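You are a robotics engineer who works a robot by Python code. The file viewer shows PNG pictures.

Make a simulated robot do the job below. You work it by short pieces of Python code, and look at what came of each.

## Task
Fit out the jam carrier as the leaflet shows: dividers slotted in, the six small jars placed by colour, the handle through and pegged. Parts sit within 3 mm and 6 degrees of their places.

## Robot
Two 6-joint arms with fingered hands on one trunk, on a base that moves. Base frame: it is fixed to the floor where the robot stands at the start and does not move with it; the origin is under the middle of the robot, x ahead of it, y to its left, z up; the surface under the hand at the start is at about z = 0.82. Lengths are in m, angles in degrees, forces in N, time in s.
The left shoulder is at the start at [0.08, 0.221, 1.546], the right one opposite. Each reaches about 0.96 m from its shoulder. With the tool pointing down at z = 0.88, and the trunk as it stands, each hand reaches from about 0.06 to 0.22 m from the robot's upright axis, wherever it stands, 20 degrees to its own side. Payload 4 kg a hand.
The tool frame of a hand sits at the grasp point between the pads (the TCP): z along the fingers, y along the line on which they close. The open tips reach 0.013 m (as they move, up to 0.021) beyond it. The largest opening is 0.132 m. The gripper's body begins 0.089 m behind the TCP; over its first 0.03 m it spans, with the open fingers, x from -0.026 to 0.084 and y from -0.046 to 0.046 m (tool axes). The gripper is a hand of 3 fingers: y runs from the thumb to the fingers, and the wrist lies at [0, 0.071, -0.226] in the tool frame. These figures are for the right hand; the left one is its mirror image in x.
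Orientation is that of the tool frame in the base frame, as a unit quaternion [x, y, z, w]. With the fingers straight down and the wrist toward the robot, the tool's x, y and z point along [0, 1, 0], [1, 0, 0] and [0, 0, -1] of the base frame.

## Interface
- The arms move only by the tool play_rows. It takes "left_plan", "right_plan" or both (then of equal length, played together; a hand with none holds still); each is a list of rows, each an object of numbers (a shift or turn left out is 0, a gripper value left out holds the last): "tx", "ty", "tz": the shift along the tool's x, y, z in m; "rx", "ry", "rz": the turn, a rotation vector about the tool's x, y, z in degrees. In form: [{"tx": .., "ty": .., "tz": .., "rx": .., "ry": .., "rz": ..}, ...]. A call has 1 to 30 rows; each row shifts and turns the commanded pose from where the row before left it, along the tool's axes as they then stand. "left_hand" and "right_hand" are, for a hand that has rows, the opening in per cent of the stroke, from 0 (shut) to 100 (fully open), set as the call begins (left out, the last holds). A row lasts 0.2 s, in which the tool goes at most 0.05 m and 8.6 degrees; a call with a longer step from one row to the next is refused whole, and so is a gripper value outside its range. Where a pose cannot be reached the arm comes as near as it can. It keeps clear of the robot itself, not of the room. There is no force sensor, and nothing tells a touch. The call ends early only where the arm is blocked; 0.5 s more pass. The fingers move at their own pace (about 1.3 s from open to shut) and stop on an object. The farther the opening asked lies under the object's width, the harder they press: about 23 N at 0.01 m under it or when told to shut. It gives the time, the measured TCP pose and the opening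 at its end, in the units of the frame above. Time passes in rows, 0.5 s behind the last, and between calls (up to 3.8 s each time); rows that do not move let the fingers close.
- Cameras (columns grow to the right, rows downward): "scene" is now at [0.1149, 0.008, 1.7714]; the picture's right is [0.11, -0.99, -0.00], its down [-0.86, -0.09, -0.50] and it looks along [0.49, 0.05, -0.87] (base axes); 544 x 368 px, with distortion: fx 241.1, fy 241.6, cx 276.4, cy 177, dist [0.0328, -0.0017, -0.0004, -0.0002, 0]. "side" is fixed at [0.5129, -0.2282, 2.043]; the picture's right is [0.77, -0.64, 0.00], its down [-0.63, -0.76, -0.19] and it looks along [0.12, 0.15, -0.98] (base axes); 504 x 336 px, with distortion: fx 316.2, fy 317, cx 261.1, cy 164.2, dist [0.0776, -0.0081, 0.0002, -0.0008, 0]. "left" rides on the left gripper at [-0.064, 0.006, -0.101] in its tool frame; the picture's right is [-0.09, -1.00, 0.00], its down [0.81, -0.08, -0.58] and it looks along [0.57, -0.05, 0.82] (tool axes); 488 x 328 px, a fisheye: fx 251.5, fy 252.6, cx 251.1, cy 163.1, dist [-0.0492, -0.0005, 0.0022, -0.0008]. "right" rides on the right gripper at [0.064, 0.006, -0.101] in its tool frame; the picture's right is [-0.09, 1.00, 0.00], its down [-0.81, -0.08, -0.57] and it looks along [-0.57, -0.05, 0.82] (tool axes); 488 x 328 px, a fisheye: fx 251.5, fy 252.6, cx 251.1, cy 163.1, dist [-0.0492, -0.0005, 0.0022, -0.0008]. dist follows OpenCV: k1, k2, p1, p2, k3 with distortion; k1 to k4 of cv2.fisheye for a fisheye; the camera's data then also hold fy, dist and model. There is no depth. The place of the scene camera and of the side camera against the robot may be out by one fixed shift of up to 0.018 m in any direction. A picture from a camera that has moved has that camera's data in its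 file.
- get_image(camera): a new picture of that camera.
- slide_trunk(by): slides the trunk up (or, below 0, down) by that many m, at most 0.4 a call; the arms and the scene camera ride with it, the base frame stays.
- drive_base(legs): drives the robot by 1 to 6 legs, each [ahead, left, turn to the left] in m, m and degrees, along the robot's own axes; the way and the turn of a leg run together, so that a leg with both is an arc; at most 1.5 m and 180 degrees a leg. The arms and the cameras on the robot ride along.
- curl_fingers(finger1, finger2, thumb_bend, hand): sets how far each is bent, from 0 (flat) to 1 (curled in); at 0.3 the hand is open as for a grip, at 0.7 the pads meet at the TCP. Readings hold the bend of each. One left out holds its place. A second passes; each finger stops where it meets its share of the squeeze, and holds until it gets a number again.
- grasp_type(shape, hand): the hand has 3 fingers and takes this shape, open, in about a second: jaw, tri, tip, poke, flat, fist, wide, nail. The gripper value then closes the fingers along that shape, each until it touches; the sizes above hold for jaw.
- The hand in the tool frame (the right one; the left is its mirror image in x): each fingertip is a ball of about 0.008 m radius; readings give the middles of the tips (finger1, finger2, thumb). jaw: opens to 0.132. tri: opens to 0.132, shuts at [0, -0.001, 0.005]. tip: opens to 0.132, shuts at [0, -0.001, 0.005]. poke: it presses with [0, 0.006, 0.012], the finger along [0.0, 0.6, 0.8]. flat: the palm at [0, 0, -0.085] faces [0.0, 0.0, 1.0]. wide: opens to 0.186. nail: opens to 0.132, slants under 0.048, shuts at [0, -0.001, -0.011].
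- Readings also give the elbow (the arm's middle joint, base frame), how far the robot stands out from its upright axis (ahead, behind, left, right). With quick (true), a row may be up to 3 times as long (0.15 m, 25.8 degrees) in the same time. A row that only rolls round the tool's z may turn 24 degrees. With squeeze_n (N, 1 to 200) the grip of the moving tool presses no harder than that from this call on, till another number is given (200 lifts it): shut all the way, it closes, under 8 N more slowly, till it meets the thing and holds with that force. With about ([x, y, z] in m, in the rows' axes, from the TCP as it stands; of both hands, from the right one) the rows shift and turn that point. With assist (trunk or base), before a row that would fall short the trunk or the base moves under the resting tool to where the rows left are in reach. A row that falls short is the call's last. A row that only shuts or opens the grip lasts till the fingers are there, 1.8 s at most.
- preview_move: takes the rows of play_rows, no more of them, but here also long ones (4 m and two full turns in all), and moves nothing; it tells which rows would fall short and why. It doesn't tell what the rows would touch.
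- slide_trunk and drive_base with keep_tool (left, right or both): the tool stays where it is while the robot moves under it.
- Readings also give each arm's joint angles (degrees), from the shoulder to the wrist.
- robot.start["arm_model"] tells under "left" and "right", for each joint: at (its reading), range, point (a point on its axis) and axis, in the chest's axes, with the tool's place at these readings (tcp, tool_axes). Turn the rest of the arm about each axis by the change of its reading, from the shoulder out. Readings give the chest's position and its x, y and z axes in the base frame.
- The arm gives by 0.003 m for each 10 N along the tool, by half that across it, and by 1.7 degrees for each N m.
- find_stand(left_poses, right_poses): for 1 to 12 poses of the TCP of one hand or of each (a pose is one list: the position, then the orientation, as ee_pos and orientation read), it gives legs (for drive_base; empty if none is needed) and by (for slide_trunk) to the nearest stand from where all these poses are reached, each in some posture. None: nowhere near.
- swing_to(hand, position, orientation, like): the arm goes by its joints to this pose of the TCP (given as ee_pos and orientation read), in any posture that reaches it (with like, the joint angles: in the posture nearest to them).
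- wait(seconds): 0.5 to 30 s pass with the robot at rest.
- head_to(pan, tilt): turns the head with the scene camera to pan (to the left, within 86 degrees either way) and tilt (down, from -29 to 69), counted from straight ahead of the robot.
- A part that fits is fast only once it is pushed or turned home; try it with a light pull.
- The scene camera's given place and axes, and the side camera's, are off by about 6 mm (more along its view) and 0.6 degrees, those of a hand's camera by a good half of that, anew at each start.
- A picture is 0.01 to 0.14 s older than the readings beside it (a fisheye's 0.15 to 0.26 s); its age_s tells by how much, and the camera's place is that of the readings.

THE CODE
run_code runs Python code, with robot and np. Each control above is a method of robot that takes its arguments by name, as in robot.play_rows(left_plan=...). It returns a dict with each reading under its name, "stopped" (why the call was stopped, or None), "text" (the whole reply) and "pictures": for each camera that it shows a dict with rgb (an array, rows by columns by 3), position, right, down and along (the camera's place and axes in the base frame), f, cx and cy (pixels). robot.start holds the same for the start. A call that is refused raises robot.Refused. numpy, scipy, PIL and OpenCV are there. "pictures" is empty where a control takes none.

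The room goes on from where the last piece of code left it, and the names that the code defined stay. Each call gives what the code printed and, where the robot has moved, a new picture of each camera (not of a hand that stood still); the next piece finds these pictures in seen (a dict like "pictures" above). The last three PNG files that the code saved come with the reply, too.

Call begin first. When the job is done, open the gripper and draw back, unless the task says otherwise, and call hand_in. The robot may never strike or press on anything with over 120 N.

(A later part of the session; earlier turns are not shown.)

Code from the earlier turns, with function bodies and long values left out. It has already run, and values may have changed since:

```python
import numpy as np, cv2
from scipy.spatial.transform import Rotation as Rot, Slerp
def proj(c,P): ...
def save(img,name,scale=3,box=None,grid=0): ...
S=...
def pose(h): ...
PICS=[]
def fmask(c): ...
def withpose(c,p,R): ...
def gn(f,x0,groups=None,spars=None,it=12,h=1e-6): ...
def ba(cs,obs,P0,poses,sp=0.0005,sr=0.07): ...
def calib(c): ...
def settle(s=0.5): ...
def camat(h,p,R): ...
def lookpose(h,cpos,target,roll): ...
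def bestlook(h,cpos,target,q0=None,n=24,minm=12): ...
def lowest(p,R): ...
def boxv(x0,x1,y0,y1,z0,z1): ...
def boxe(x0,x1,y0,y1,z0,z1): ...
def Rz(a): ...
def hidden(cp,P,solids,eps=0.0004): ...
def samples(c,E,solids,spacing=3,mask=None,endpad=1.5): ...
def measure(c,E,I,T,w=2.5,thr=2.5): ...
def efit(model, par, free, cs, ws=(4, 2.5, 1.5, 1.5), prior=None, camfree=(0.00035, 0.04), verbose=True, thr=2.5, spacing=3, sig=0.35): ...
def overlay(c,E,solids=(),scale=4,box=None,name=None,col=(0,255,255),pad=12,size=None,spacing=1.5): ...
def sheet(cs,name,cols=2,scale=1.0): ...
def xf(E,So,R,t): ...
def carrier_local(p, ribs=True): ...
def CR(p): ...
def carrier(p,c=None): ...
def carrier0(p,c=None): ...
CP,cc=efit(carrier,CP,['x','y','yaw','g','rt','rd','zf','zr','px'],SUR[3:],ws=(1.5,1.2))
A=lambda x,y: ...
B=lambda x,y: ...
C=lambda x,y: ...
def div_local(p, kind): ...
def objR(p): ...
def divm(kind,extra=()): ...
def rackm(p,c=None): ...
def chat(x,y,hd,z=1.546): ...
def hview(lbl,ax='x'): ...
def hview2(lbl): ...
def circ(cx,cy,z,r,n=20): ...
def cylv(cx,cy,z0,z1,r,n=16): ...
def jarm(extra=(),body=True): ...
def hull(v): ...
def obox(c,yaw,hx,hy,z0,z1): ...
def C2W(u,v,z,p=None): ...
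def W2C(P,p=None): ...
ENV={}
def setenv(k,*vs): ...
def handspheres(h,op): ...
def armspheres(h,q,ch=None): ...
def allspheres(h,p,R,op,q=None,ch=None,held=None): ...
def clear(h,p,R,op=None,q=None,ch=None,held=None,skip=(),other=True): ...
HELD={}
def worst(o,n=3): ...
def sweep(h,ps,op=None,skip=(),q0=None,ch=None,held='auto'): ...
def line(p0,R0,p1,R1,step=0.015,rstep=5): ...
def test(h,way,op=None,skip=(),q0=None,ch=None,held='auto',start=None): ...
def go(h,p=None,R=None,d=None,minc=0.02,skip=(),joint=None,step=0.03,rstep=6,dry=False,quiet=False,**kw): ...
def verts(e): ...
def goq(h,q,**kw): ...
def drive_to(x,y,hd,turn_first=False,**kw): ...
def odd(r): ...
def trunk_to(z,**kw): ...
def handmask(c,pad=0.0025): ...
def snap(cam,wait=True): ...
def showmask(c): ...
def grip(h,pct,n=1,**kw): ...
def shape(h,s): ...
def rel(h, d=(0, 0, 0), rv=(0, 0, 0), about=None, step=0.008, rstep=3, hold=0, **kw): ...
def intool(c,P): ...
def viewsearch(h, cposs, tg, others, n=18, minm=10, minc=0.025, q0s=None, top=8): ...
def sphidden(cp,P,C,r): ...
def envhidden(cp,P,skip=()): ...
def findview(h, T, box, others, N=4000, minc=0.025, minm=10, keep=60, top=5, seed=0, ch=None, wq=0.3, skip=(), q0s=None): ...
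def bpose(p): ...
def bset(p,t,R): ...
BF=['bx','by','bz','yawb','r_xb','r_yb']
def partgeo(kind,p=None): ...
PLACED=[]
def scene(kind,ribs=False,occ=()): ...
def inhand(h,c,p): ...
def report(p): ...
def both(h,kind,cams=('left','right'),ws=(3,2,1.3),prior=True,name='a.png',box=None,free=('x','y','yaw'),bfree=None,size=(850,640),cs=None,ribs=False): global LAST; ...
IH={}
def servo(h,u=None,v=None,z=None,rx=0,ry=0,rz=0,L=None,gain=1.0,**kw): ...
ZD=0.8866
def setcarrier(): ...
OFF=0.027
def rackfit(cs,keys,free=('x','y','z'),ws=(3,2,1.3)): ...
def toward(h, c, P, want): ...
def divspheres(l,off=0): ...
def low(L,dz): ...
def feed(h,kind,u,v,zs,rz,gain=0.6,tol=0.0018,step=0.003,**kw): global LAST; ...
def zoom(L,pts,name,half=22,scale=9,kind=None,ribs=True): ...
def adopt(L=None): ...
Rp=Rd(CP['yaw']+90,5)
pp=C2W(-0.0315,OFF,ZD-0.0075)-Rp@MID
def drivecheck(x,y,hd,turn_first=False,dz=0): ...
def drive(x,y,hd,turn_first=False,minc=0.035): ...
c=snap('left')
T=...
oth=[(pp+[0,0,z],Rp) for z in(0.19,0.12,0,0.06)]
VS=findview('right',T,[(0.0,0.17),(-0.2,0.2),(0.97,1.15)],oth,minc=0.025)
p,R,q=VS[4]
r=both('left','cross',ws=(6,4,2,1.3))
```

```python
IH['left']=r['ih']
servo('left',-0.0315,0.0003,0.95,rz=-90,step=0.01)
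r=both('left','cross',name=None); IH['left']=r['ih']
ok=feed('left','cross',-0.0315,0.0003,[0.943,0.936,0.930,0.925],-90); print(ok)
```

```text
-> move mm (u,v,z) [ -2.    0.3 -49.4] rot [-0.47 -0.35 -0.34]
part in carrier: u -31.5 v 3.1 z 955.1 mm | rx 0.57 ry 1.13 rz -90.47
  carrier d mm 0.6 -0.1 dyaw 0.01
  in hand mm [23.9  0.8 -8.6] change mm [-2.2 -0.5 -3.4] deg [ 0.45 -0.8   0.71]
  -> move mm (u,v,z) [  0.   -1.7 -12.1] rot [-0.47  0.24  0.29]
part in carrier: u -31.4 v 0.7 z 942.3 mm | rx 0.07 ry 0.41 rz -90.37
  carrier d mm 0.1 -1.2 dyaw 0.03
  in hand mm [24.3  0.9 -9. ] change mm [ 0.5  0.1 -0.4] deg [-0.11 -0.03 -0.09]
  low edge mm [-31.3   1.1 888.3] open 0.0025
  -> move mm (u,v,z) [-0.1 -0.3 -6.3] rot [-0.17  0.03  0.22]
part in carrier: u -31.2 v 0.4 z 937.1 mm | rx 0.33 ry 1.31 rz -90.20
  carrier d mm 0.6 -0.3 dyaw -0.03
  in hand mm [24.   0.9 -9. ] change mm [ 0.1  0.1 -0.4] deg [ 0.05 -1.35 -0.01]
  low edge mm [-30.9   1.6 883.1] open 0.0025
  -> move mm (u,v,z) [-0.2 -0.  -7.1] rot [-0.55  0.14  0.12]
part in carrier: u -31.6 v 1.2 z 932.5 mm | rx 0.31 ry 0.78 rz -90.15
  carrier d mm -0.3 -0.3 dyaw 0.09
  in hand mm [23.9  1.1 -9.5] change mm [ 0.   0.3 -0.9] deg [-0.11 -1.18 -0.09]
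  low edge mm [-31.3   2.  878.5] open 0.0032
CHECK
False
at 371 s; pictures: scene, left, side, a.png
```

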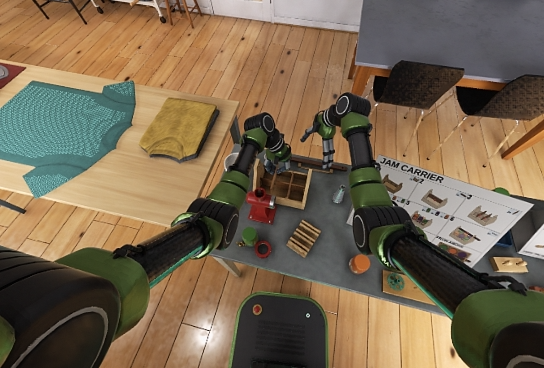

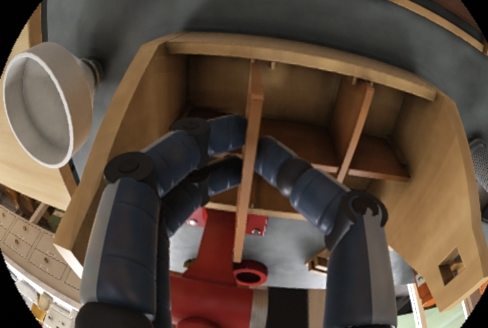

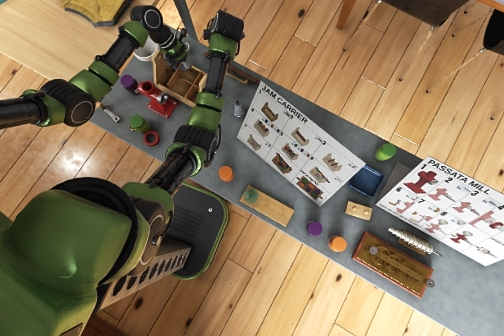

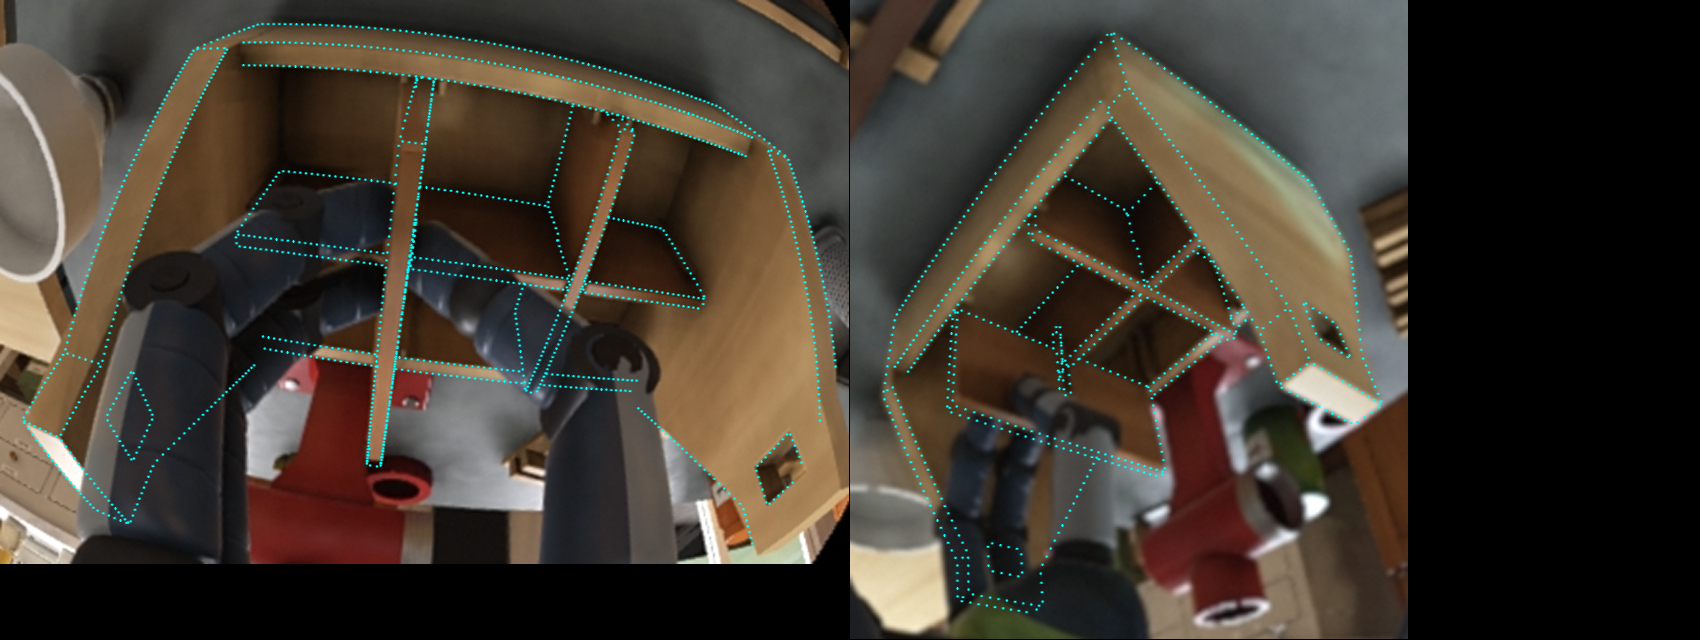

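```python
L1=LAST
rel('left',[0,0,0.006],step=0.003)
IH['left']=(np.array([0.0268,0.0012,-0.004]),Rot.from_euler('x',180+4.8,degrees=True).as_matrix())
r=both('left','cross',ws=(2,1.3),name=None); print(S['left_opening'])
c=r['cc'][1]; E,So=scene('cross')(r['p'])
a=overlay(c,E,So,scale=7,box=(170,130,295,250),spacing=3); b=save(c,None,7,(170,130,295,250))
sheet([a,b],'a.png')
c=r['cc'][0]; overlay(c,E,So,scale=5,box=(200,45,300,280),spacing=3,name='b.png');
```

```text
part in carrier: u -31.1 v -0.9 z 933.9 mm | rx 0.07 ry -2.08 rz -89.90
  carrier d mm 0.2 -0.3 dyaw 0.12
  in hand mm [25.9  0.8 -7.2] change mm [-0.9 -0.4 -3.2] deg [-0.04  0.35  0.15]
0.0032
at 372 s; pictures: scene, left, side, a.png, b.png
```

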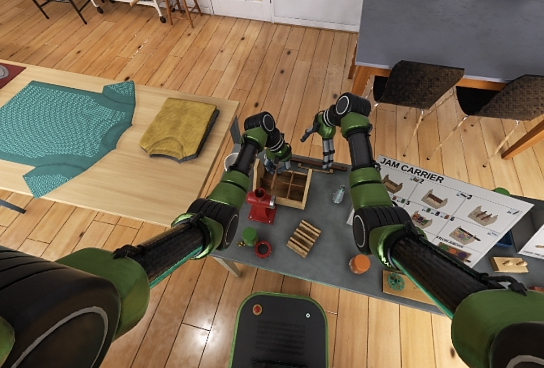

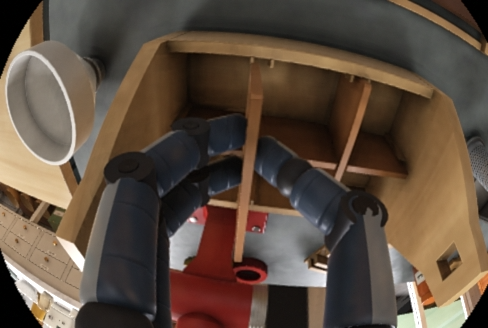

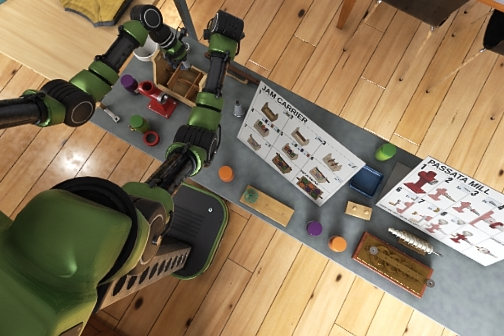

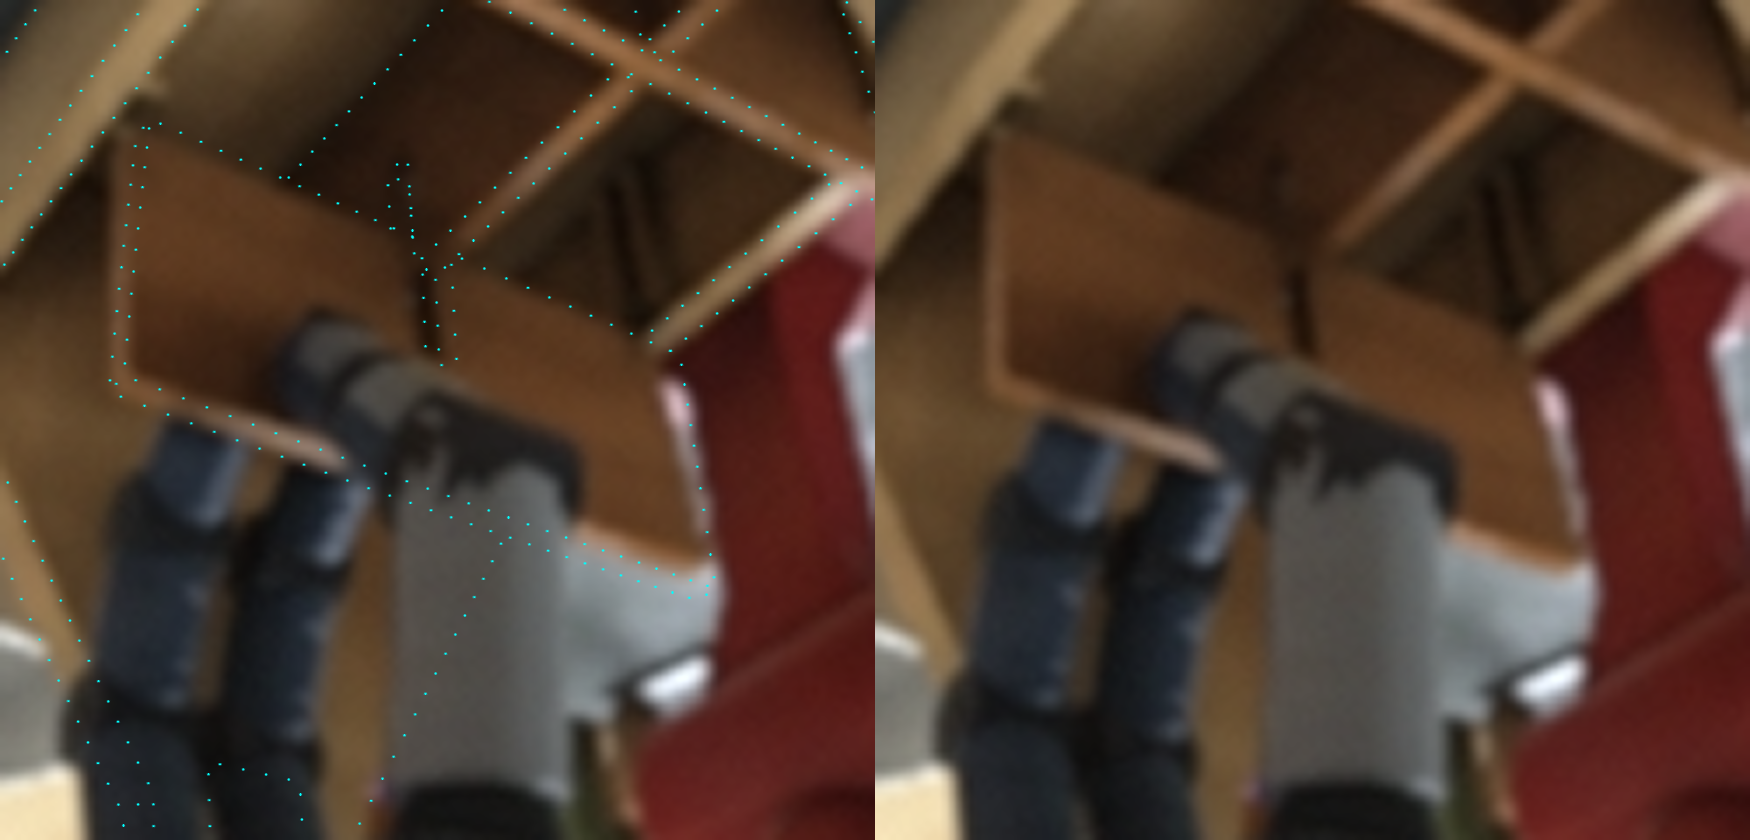

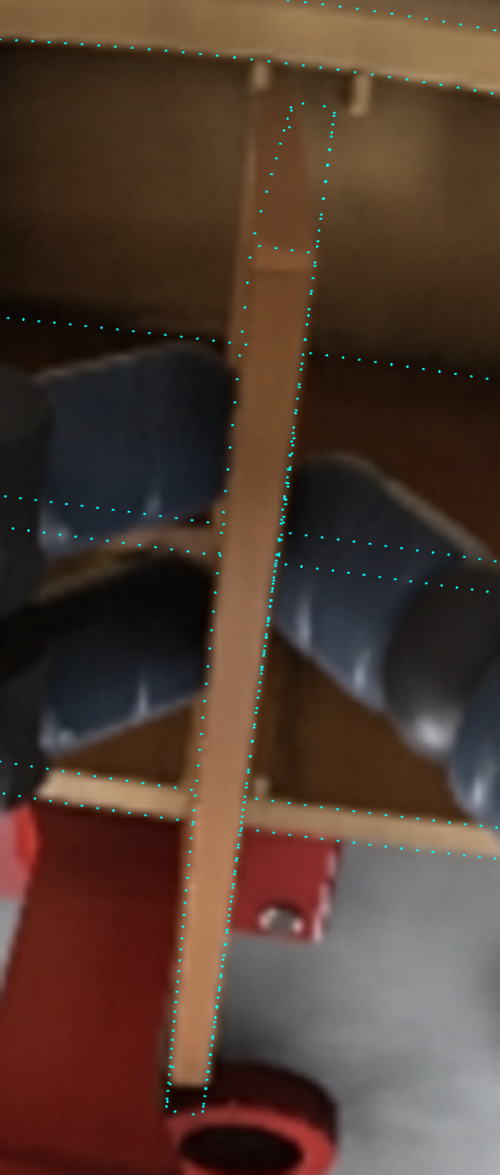

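```python
ls=[c for c in PICS if c['cam']=='left'][-7:]
print([c['S']['t'] for c in ls],[c['S']['left_opening'] for c in ls],[c['tool'][0][2].round(4) for c in ls]); print(S['left_fingertips'])
sheet([save(c,None,4,(222,50,282,275)) for c in ls],'a.png',7)
rs=[c for c in PICS if c['cam']=='right'][-6:]
sheet([save(c,None,4,(165,130,295,270)) for c in rs],'b.png',3)
```

```text
[350.1, 363.1, 365.2, 367.8, 369.3, 370.8, 372.1] [0.0028, 0.0028, 0.0025, 0.0025, 0.0025, 0.0032, 0.0032] [np.float64(1.1016), np.float64(0.9945), np.float64(0.9465), np.float64(0.9327), np.float64(0.9272), np.float64(0.9219), np.float64(0.9253)]
[[-0.012, 0.0088, 0.0036], [0.0123, 0.0079, 0.0042], [-0.0002, -0.0085, 0.0035]]
at 372 s; pictures: a.png, b.png
```

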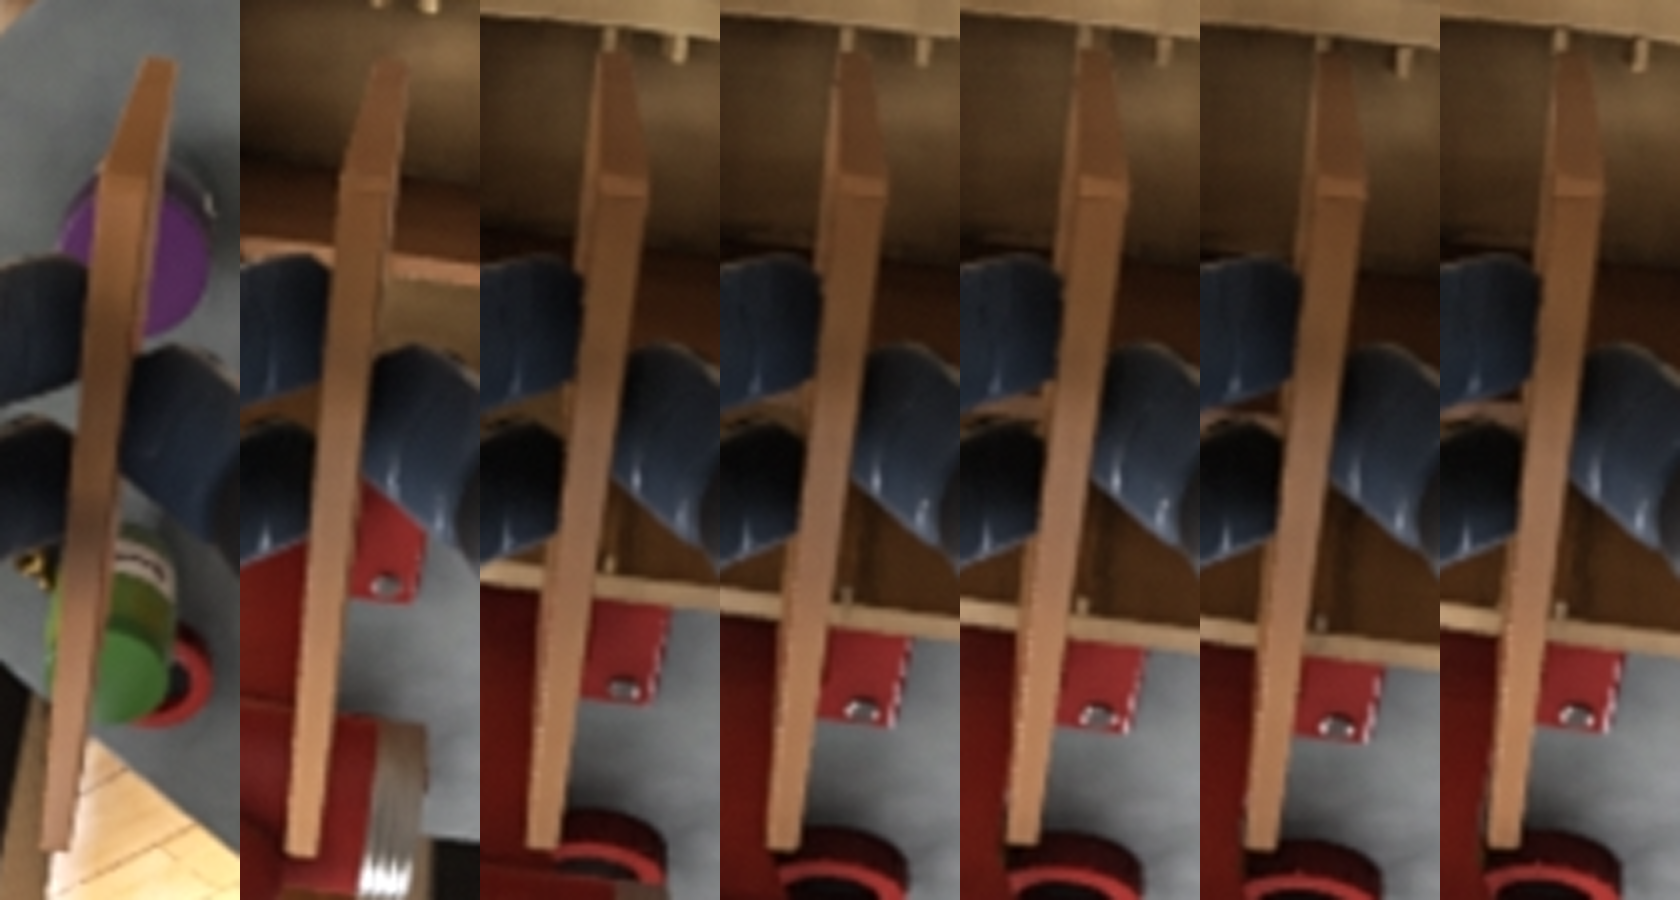

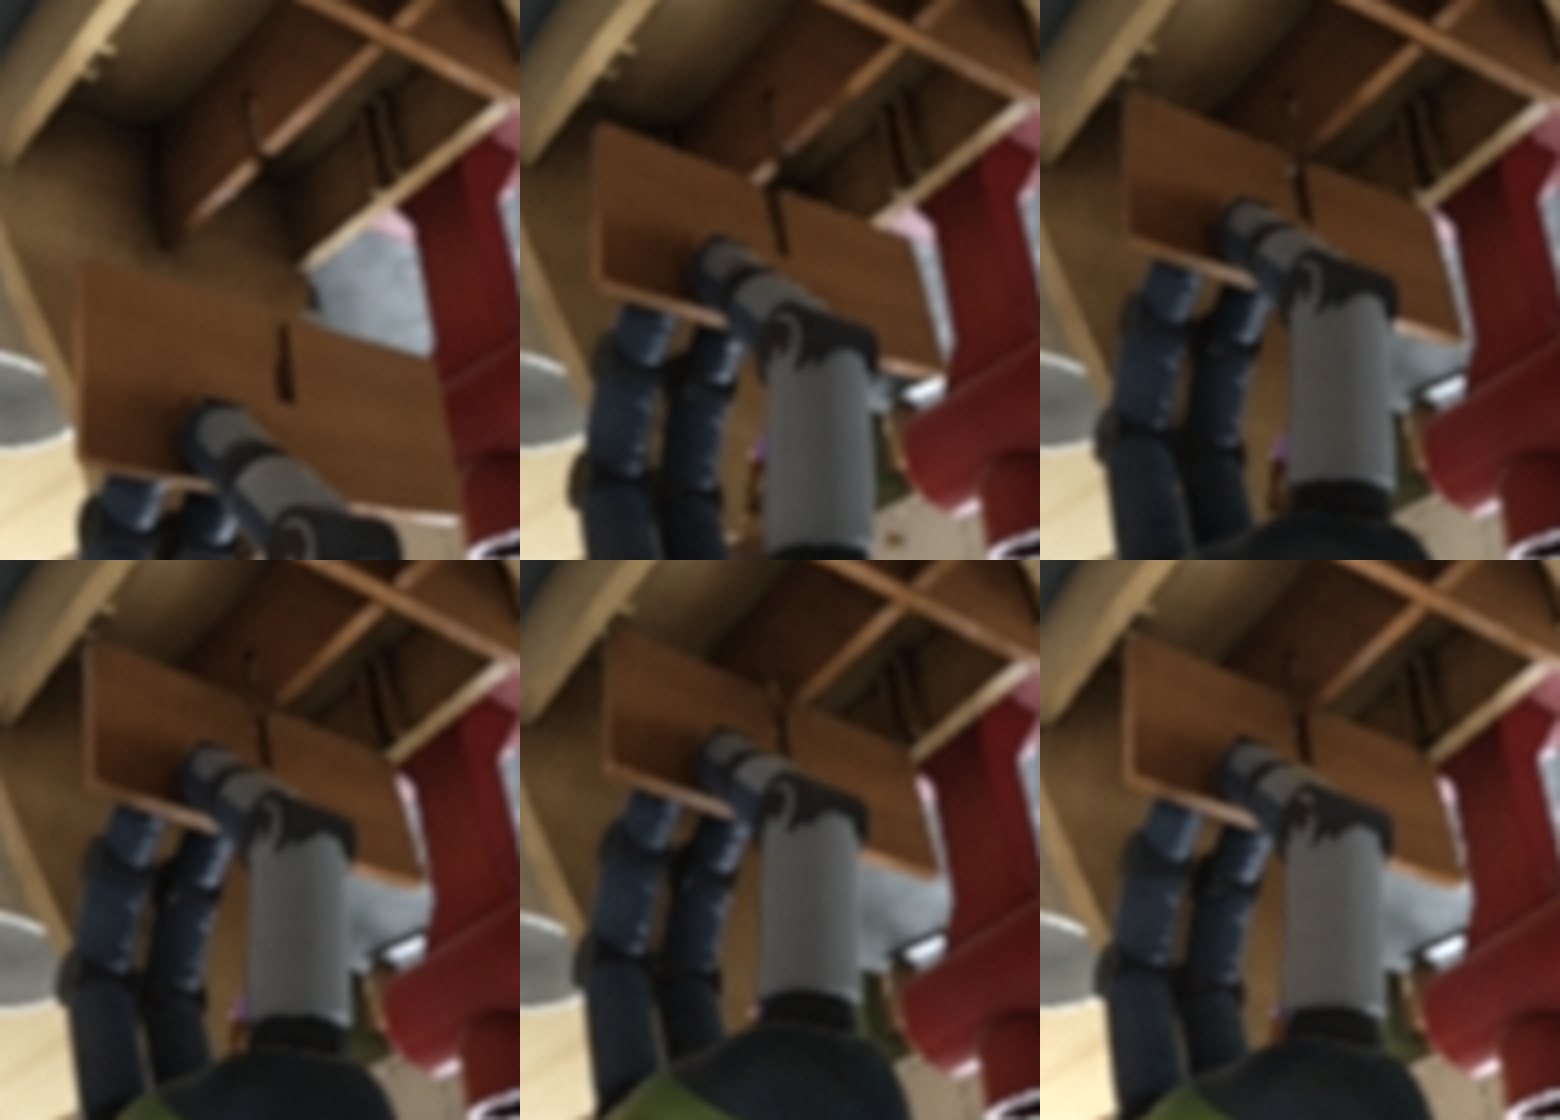

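```python
lib15=r'''
def score(cc,p,kind):
    t,R=bpose(p); E,_=xf(*partgeo(kind,p),R,t); So=scene(kind)(p)[1]; tot=0; n=0
    for c in cc:
        I,T=samples(c,E,So,2)
        if len(I)==0: continue
        ok,q,nn,wt=measure(c,E,I,T,1.5,1.5); A=np.array(E); P=A[I,0]*(1-T[:,None])+A[I,1]*T[:,None]
        r=((proj(c,P)-q)*nn).sum(1); tot+=(ok*np.exp(-0.5*(r/0.35)**2)*np.sqrt(wt)).sum(); n+=len(I)
    return tot/max(n,1)
def multi(h,kind,tilts=(-6,-3,0,3,6),cs=None,axis='x',**kw):
    global LAST
    if cs is None: settle(); cs=[snap(k,False) for k in('left','right')]
    ih0=IH[h]; best=None; import io,contextlib
    for a in tilts:
        Q=Rot.from_euler(axis,a,degrees=True).as_matrix(); piv=np.array([0,0,0.004]); IH[h]=(piv+Q@(ih0[0]-piv),Q@ih0[1])
        buf=io.StringIO()
        with contextlib.redirect_stdout(buf): r=both(h,kind,cs=cs,name=None,**kw)
        s=score(r['cc'],r['p'],kind); print('start',a,'score %.3f'%s,buf.getvalue().split('\n')[0],(r['ih'][0]*1000).round(1))
        if best is None or s>best[0]: best=(s,r)
    IH[h]=best[1]['ih']; LAST=best[1]
    sheet([overlay(c,*scene(kind)(LAST['p']),size=(850,640),spacing=3) for c in LAST['cc']],'a.png',2)
    return LAST
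'''
open('lib15.py','w').write(lib15); exec(lib15)
rel('left',[0,0,0.018],step=0.005)
r=multi('left','cross',(-9,-6,-3,0),ws=(3,2,1.3))
print(Rot.from_matrix(IH['left'][1]).as_euler('xyz',degrees=True))
```

```text
start -9 score 0.537 part in carrier: u -31.3 v -1.0 z 949.4 mm | rx -4.89 ry -0.89 rz -89.90 [25.9  0.5 -4.2]
start -6 score 0.536 part in carrier: u -31.3 v -1.0 z 949.4 mm | rx -4.87 ry -0.88 rz -89.90 [25.9  0.5 -4.2]
start -3 score 0.536 part in carrier: u -31.3 v -1.1 z 949.4 mm | rx -4.84 ry -0.85 rz -89.90 [25.9  0.5 -4.2]
start 0 score 0.475 part in carrier: u -31.3 v -1.6 z 953.7 mm | rx 0.02 ry -1.11 rz -89.80 [26.6  0.9 -8.5]
[179.8105  -0.8248  -0.0163]
at 374 s; pictures: scene, left, side, a.png
```

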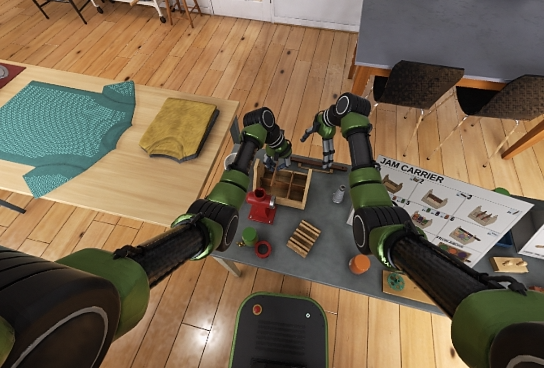

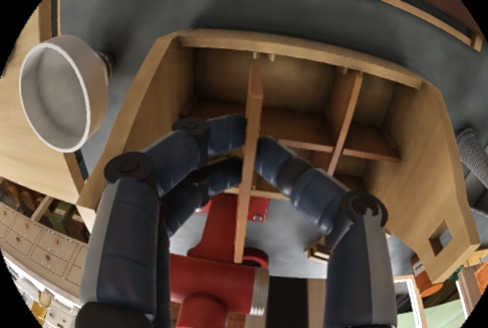

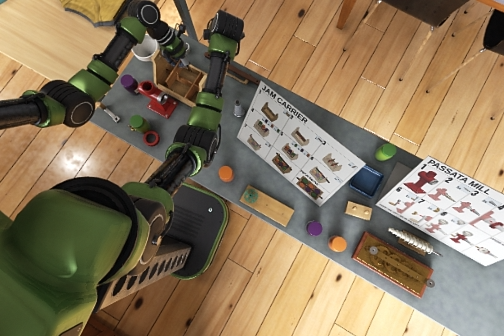

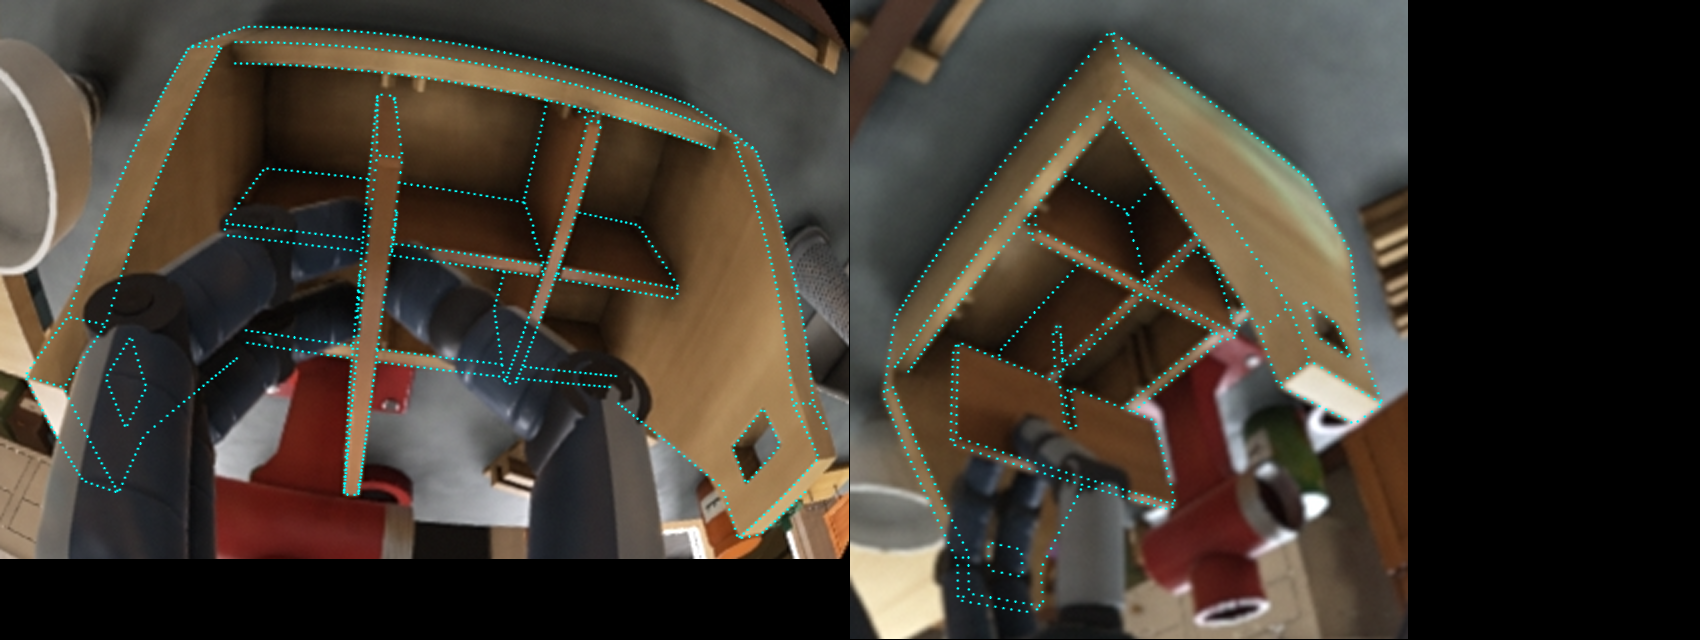

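```python
servo('left',-0.0315,0.0003,0.948,rz=-90,step=0.004,rstep=2)
r=multi('left','cross',(-3,0,3),ws=(3,2,1.3)); print(low(r,0.054),Rot.from_matrix(IH['left'][1]).as_euler('xyz',degrees=True))
print(worst(clear('left',pose('left')[0]-[0,0,0.06],pose('left')[1],held=None)))
```

```text
-> move mm (u,v,z) [-0.2  1.3 -1.4] rot [ 0.89 -4.89 -0.06]
start -3 score 0.566 part in carrier: u -32.2 v 0.1 z 948.3 mm | rx -0.41 ry 0.15 rz -89.91 [25.8  0.5 -4.4]
start 0 score 0.567 part in carrier: u -32.2 v 0.1 z 948.3 mm | rx -0.38 ry 0.18 rz -89.90 [25.8  0.5 -4.4]
start 3 score 0.543 part in carrier: u -32.2 v 0.0 z 948.5 mm | rx -0.10 ry 0.37 rz -89.92 [25.9  0.6 -4.6]
[-0.0325  0.0003  0.8943] [179.8574  -0.9159  -0.0401]
in0:finger 2 carrier:finger 9 in1:thumb 16
at 375 s; pictures: scene, left, side, a.png
```

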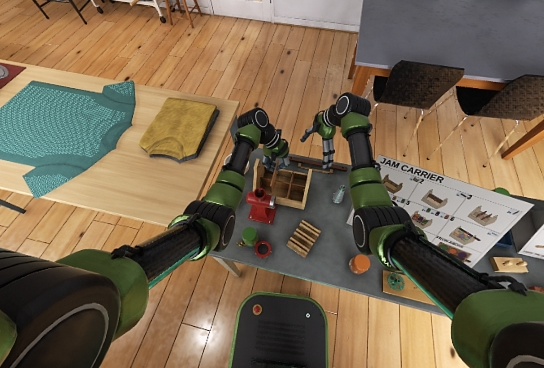

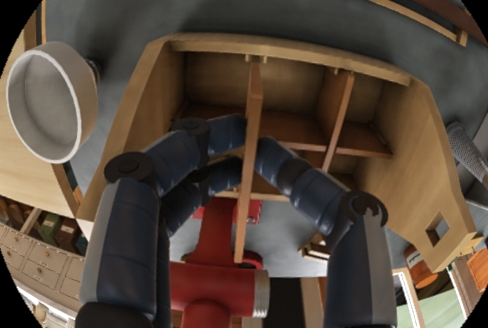

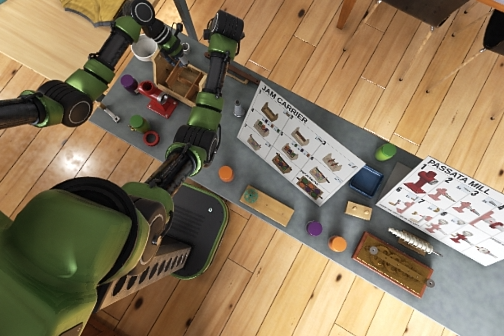

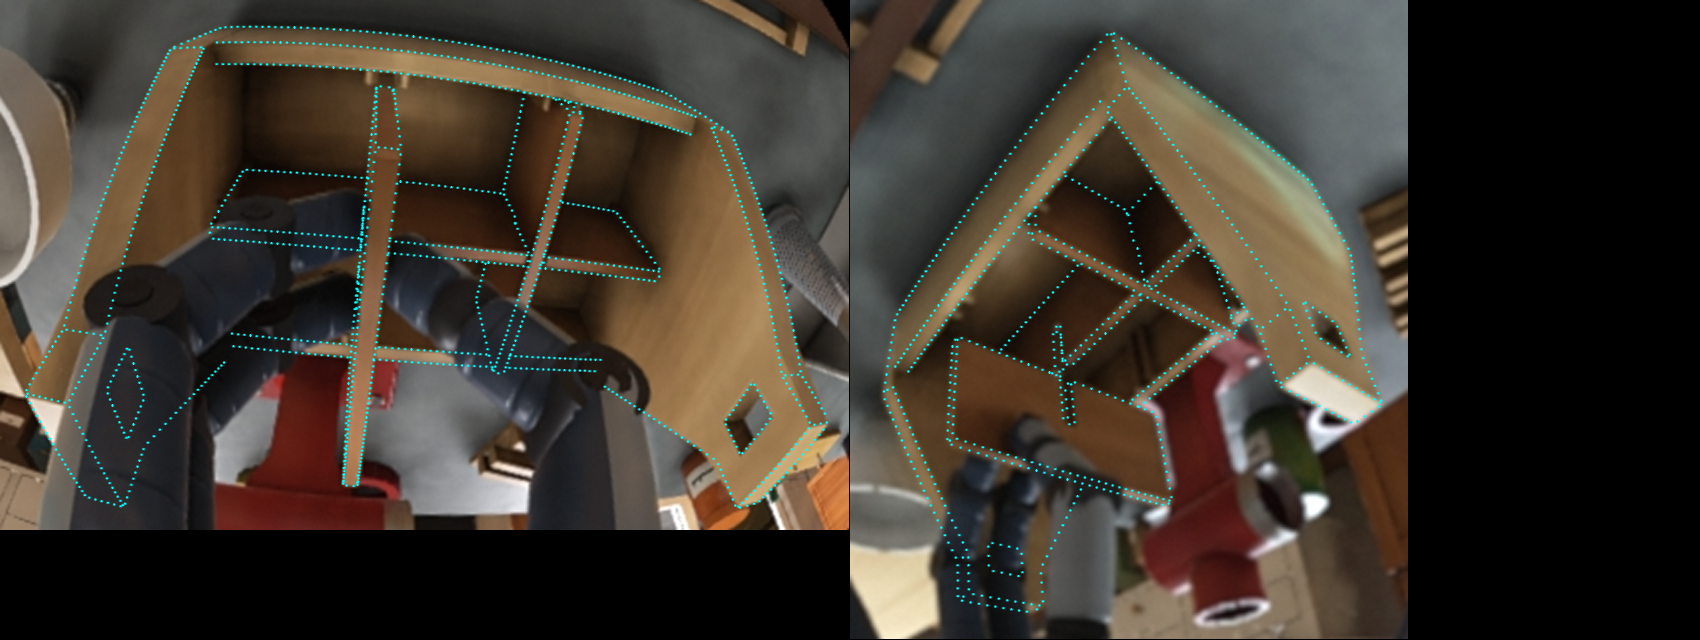

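```python
ok=feed('left','cross',-0.0315,0.0002,[0.943,0.936,0.930,0.9245],-90); print(ok)
zoom(LAST,[(-0.0315,-0.058,0.874),(-0.0315,0.058,0.874)],'c.png')
```

```text
-> move mm (u,v,z) [ 0.4  0.1 -5.3] rot [-0.07 -0.16 -0.06]
part in carrier: u -30.8 v -0.1 z 942.9 mm | rx 0.18 ry -0.54 rz -89.19
  carrier d mm 0.5 -0.5 dyaw 0.12
  in hand mm [26.1  0.5 -4.6] change mm [ 0.3 -0.  -0.2] deg [ 0.52  0.71 -0.7 ]
  low edge mm [-30.6  -0.6 888.9] open 0.0028
  -> move mm (u,v,z) [-0.4  0.2 -6.9] rot [ 0.23  0.08 -0.49]
part in carrier: u -32.0 v 0.5 z 935.7 mm | rx 0.26 ry -0.80 rz -89.68
  carrier d mm 0.2 -0.1 dyaw 0.17
  in hand mm [25.8  0.6 -4.7] change mm [-0.   0.  -0.2] deg [ 0.55  0.83 -0.7 ]
  low edge mm [-31.8  -0.2 881.7] open 0.0028
  -> move mm (u,v,z) [ 0.3 -0.2 -5.7] rot [ 0.34  0.11 -0.19]
part in carrier: u -31.6 v -0.1 z 930.1 mm | rx 0.12 ry 0.22 rz -89.64
  carrier d mm 0.6 -0.7 dyaw 0.12
  in hand mm [26.   0.6 -4.7] change mm [ 0.1  0.  -0.3] deg [ 0.55  0.36 -0.72]
  low edge mm [-31.5   0.1 876.1] open 0.0028
  -> move mm (u,v,z) [ 0.1  0.2 -5.6] rot [-0.09  0.05 -0.21]
part in carrier: u -31.8 v 0.5 z 925.2 mm | rx 0.20 ry 0.49 rz -90.11
  carrier d mm 0.3 -0.2 dyaw 0.10
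  in hand mm [25.8  0.6 -4.9] change mm [-0.   0.  -0.5] deg [ 0.56 -0.   -0.74]
  low edge mm [-31.7   1.  871.2] open 0.0028
True
at 380 s; pictures: scene, left, side, a.png, c.png
```

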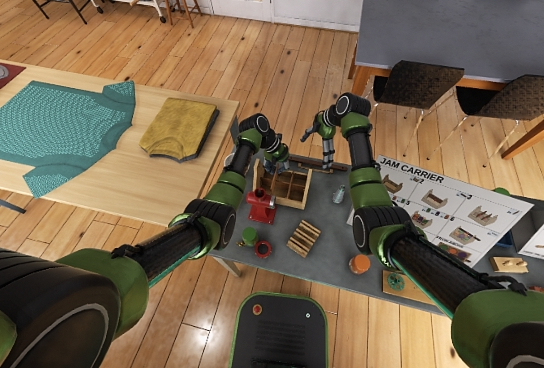

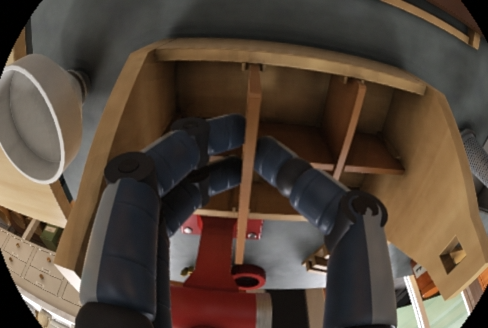

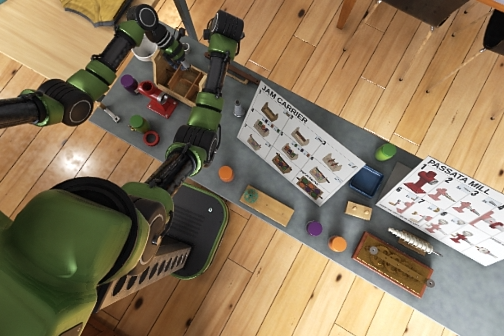

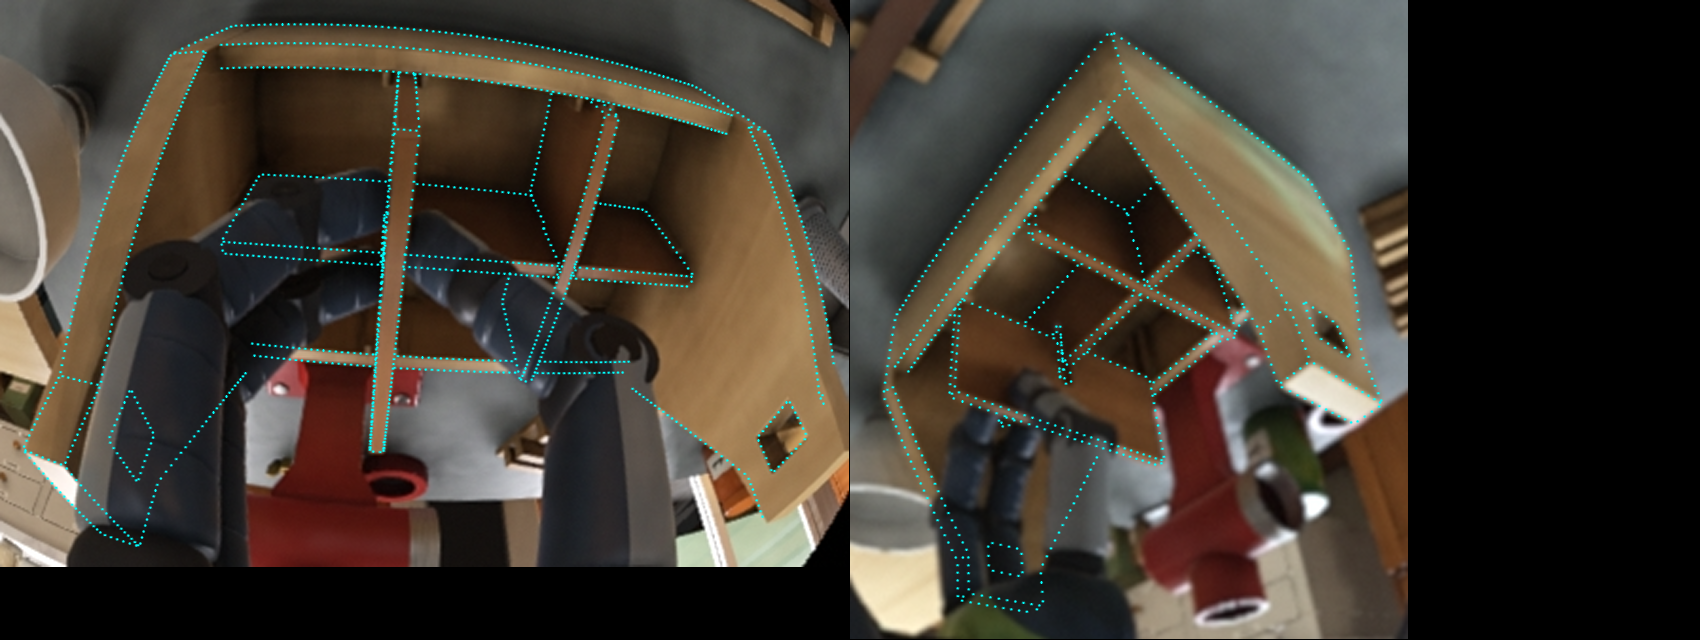

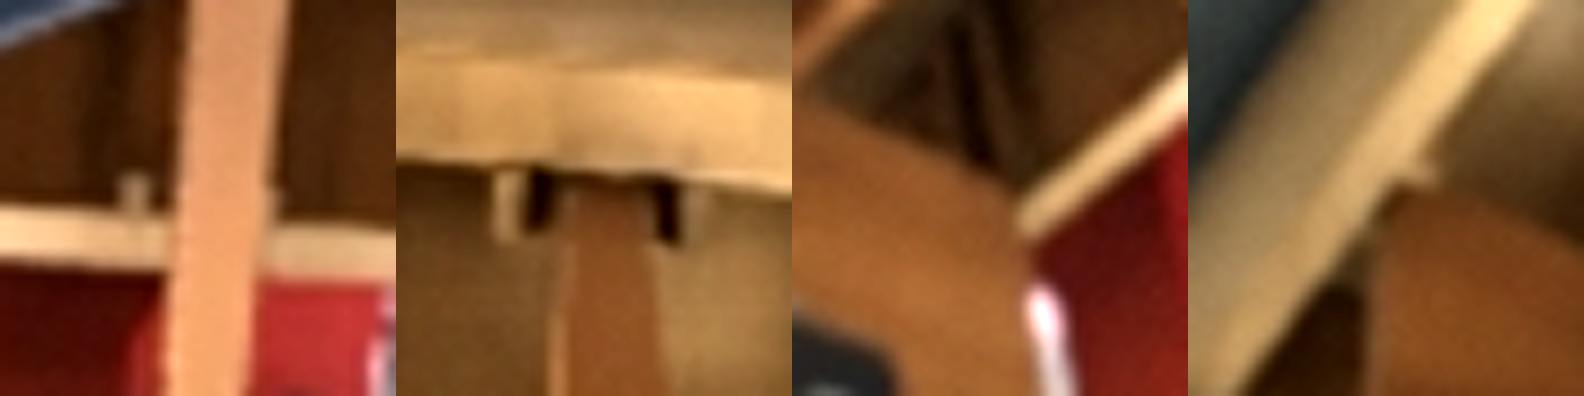

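```python
IH['left']=LAST['ih']
ok=feed('left','cross',-0.0315,0.0002,[0.917,0.910,0.900,0.890],-90); print(ok)
```

```text
-> move mm (u,v,z) [ 0.2 -0.2 -8.2] rot [-0.2   0.08  0.07]
part in carrier: u -31.5 v 0.9 z 916.9 mm | rx 0.14 ry 0.41 rz -90.09
  carrier d mm 0.1 -0.5 dyaw 0.09
  in hand mm [25.7  0.6 -5.2] change mm [-0.1  0.  -0.3] deg [ 0.    0.08 -0.04]
  low edge mm [-31.4   1.3 862.9] open 0.0028
  -> move mm (u,v,z) [ 0.  -0.4 -6.9] rot [-0.17  0.06  0.05]
part in carrier: u -31.2 v 0.2 z 909.1 mm | rx -0.09 ry 0.25 rz -90.08
  carrier d mm -0.1 -0.2 dyaw 0.09
  in hand mm [25.7  0.6 -5.1] change mm [-0.1  0.  -0.2] deg [-0.24  0.03 -0.03]
  low edge mm [-31.3   0.5 855.1] open 0.0025
  -> move mm (u,v,z) [-0.2 -0.  -9.1] rot [-0.11 -0.04  0.05]
part in carrier: u -31.8 v -0.0 z 900.9 mm | rx 0.47 ry 0.38 rz -90.28
  carrier d mm -0.2 -0.2 dyaw 0.17
  in hand mm [25.5  0.7 -5. ] change mm [-0.3  0.1 -0. ] deg [ 0.22 -0.37  0.19]
  low edge mm [-31.4   0.3 846.9] open 0.0025
  -> move mm (u,v,z) [  0.2   0.1 -10.9] rot [-0.16  0.2   0.17]
part in carrier: u -31.6 v 0.6 z 889.8 mm | rx 0.20 ry 0.04 rz -90.10
  carrier d mm -0.6 -0.3 dyaw 0.23
  in hand mm [25.6  0.8 -5.1] change mm [-0.2  0.3 -0.2] deg [ 0.4  -0.29  0.46]
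  low edge mm [-31.4   0.7 835.8] open 0.0025
True
at 387 s; pictures: scene, left, side, a.png
```

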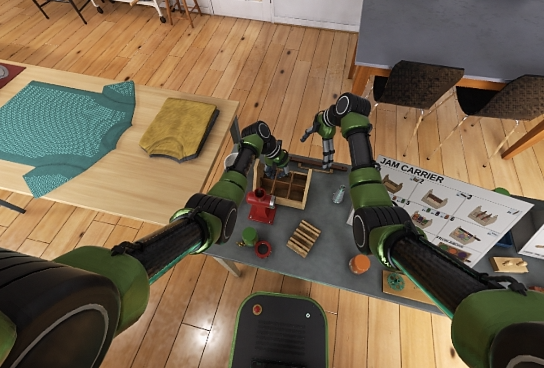

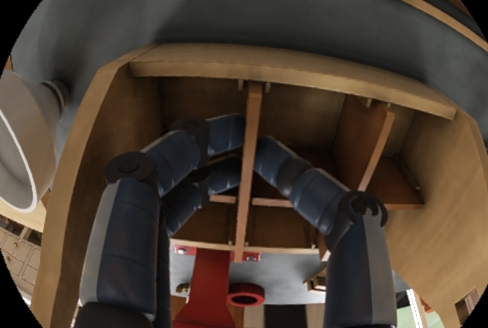

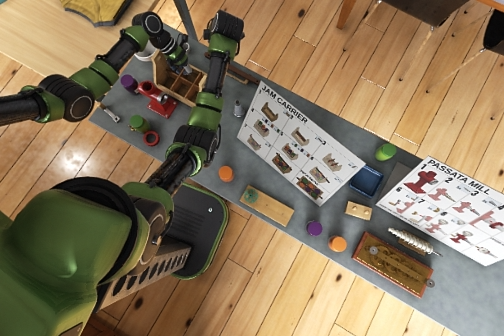

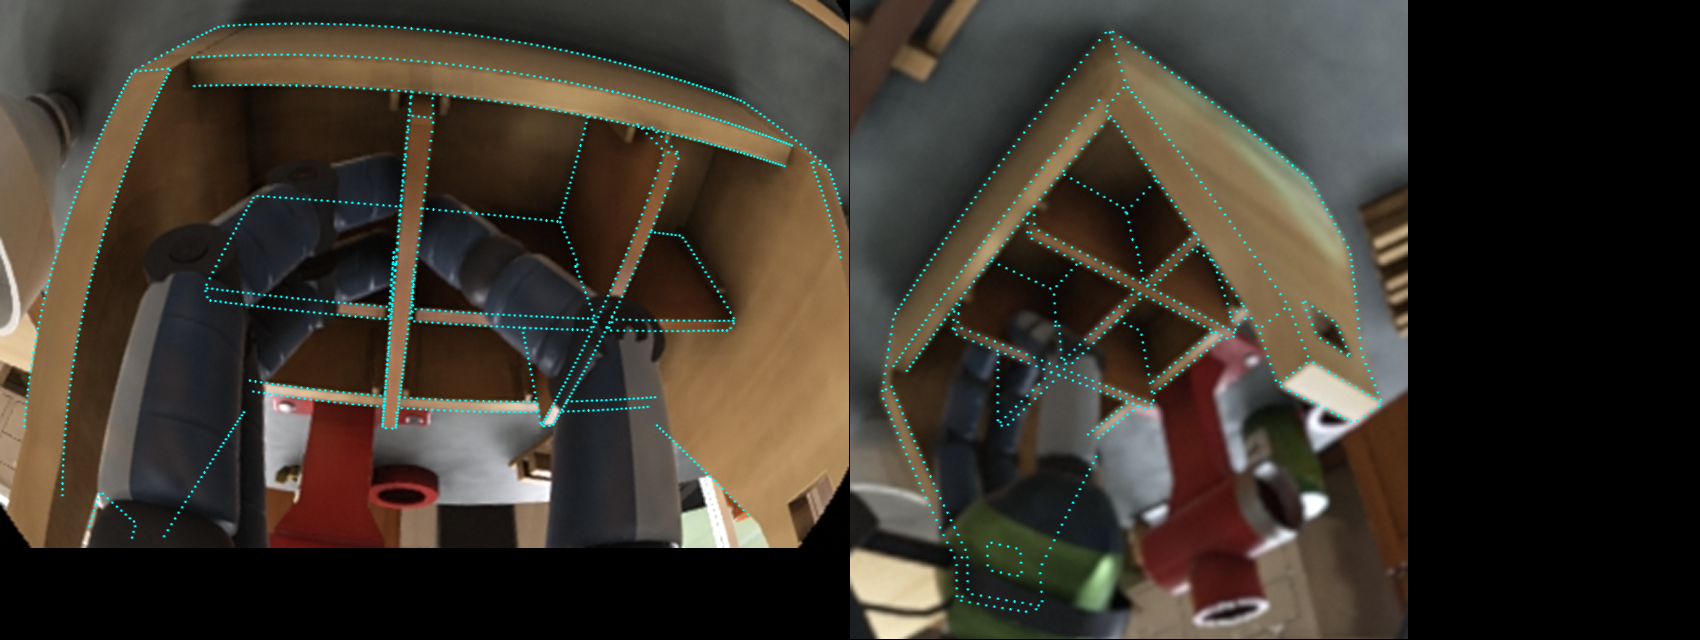

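```python
adopt()
rel('left',[0,0,-0.0055],step=0.002)
r=both('left','cross',ws=(2,1.3),name=None)
rel('left',[0,0,0.002],step=0.002)
grip('left',9,3); HELD.pop('left')
rel('left',[0,0,0.025],step=0.006)
rel('left',CR(CP)@[0.014,0,0.05],step=0.015)
go('left',d=[0,0,0.09],minc=0.008); grip('left',100,5)
settle(); cs=[snap('left',False),snap('right',False)]
p=bset(CP,C2W(-0.0315,0,ZD),CR(CP)@Rz(90))
p,cc=efit(scene('cross'),p,['x','y','yaw']+BF,cs,ws=(2.5,1.5,1.2)); report(p)
sheet([overlay(c,*scene('cross')(p),size=(850,640),spacing=3) for c in cc],'a.png',2)
CP.update(x=p['x'],y=p['y'],yaw=p['yaw']); PLACED.append(('cross',np.array([-0.0315,0,ZD]),Rz(90))); setcarrier()
```

```text
part in carrier: u -31.3 v 0.5 z 886.5 mm | rx 0.10 ry 0.13 rz -90.17
  carrier d mm 0.6 -0.4 dyaw -0.03
  in hand mm [25.7  0.8 -5.1] change mm [-0.1  0.3 -0.2] deg [ 0.36 -0.38  0.48]
left t 394 [0.6546 0.4167 1.0469] err [0.4 1.9 0.4] 0.2 deg q [ -10.   29.    0.   79.   41. -104.  104.] m 11 err 0 | carrier:finger 20 in0:ftip 57 in1:ftip 57
n 1454 med px 0.22 x=0.6370(0.0003) y=0.3895(0.0003) yaw=20.53(0.05) bx=0.6257(0.0006) by=0.4183(0.0004) bz=0.8868(0.0003) yawb=110.52(0.18) r_xb=0.84(0.27) r_yb=-0.11(0.53)
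part in carrier: u -31.0 v -0.4 z 886.8 mm | rx 0.84 ry -0.11 rz 89.99
at 397 s; pictures: scene, left, side, a.png
```

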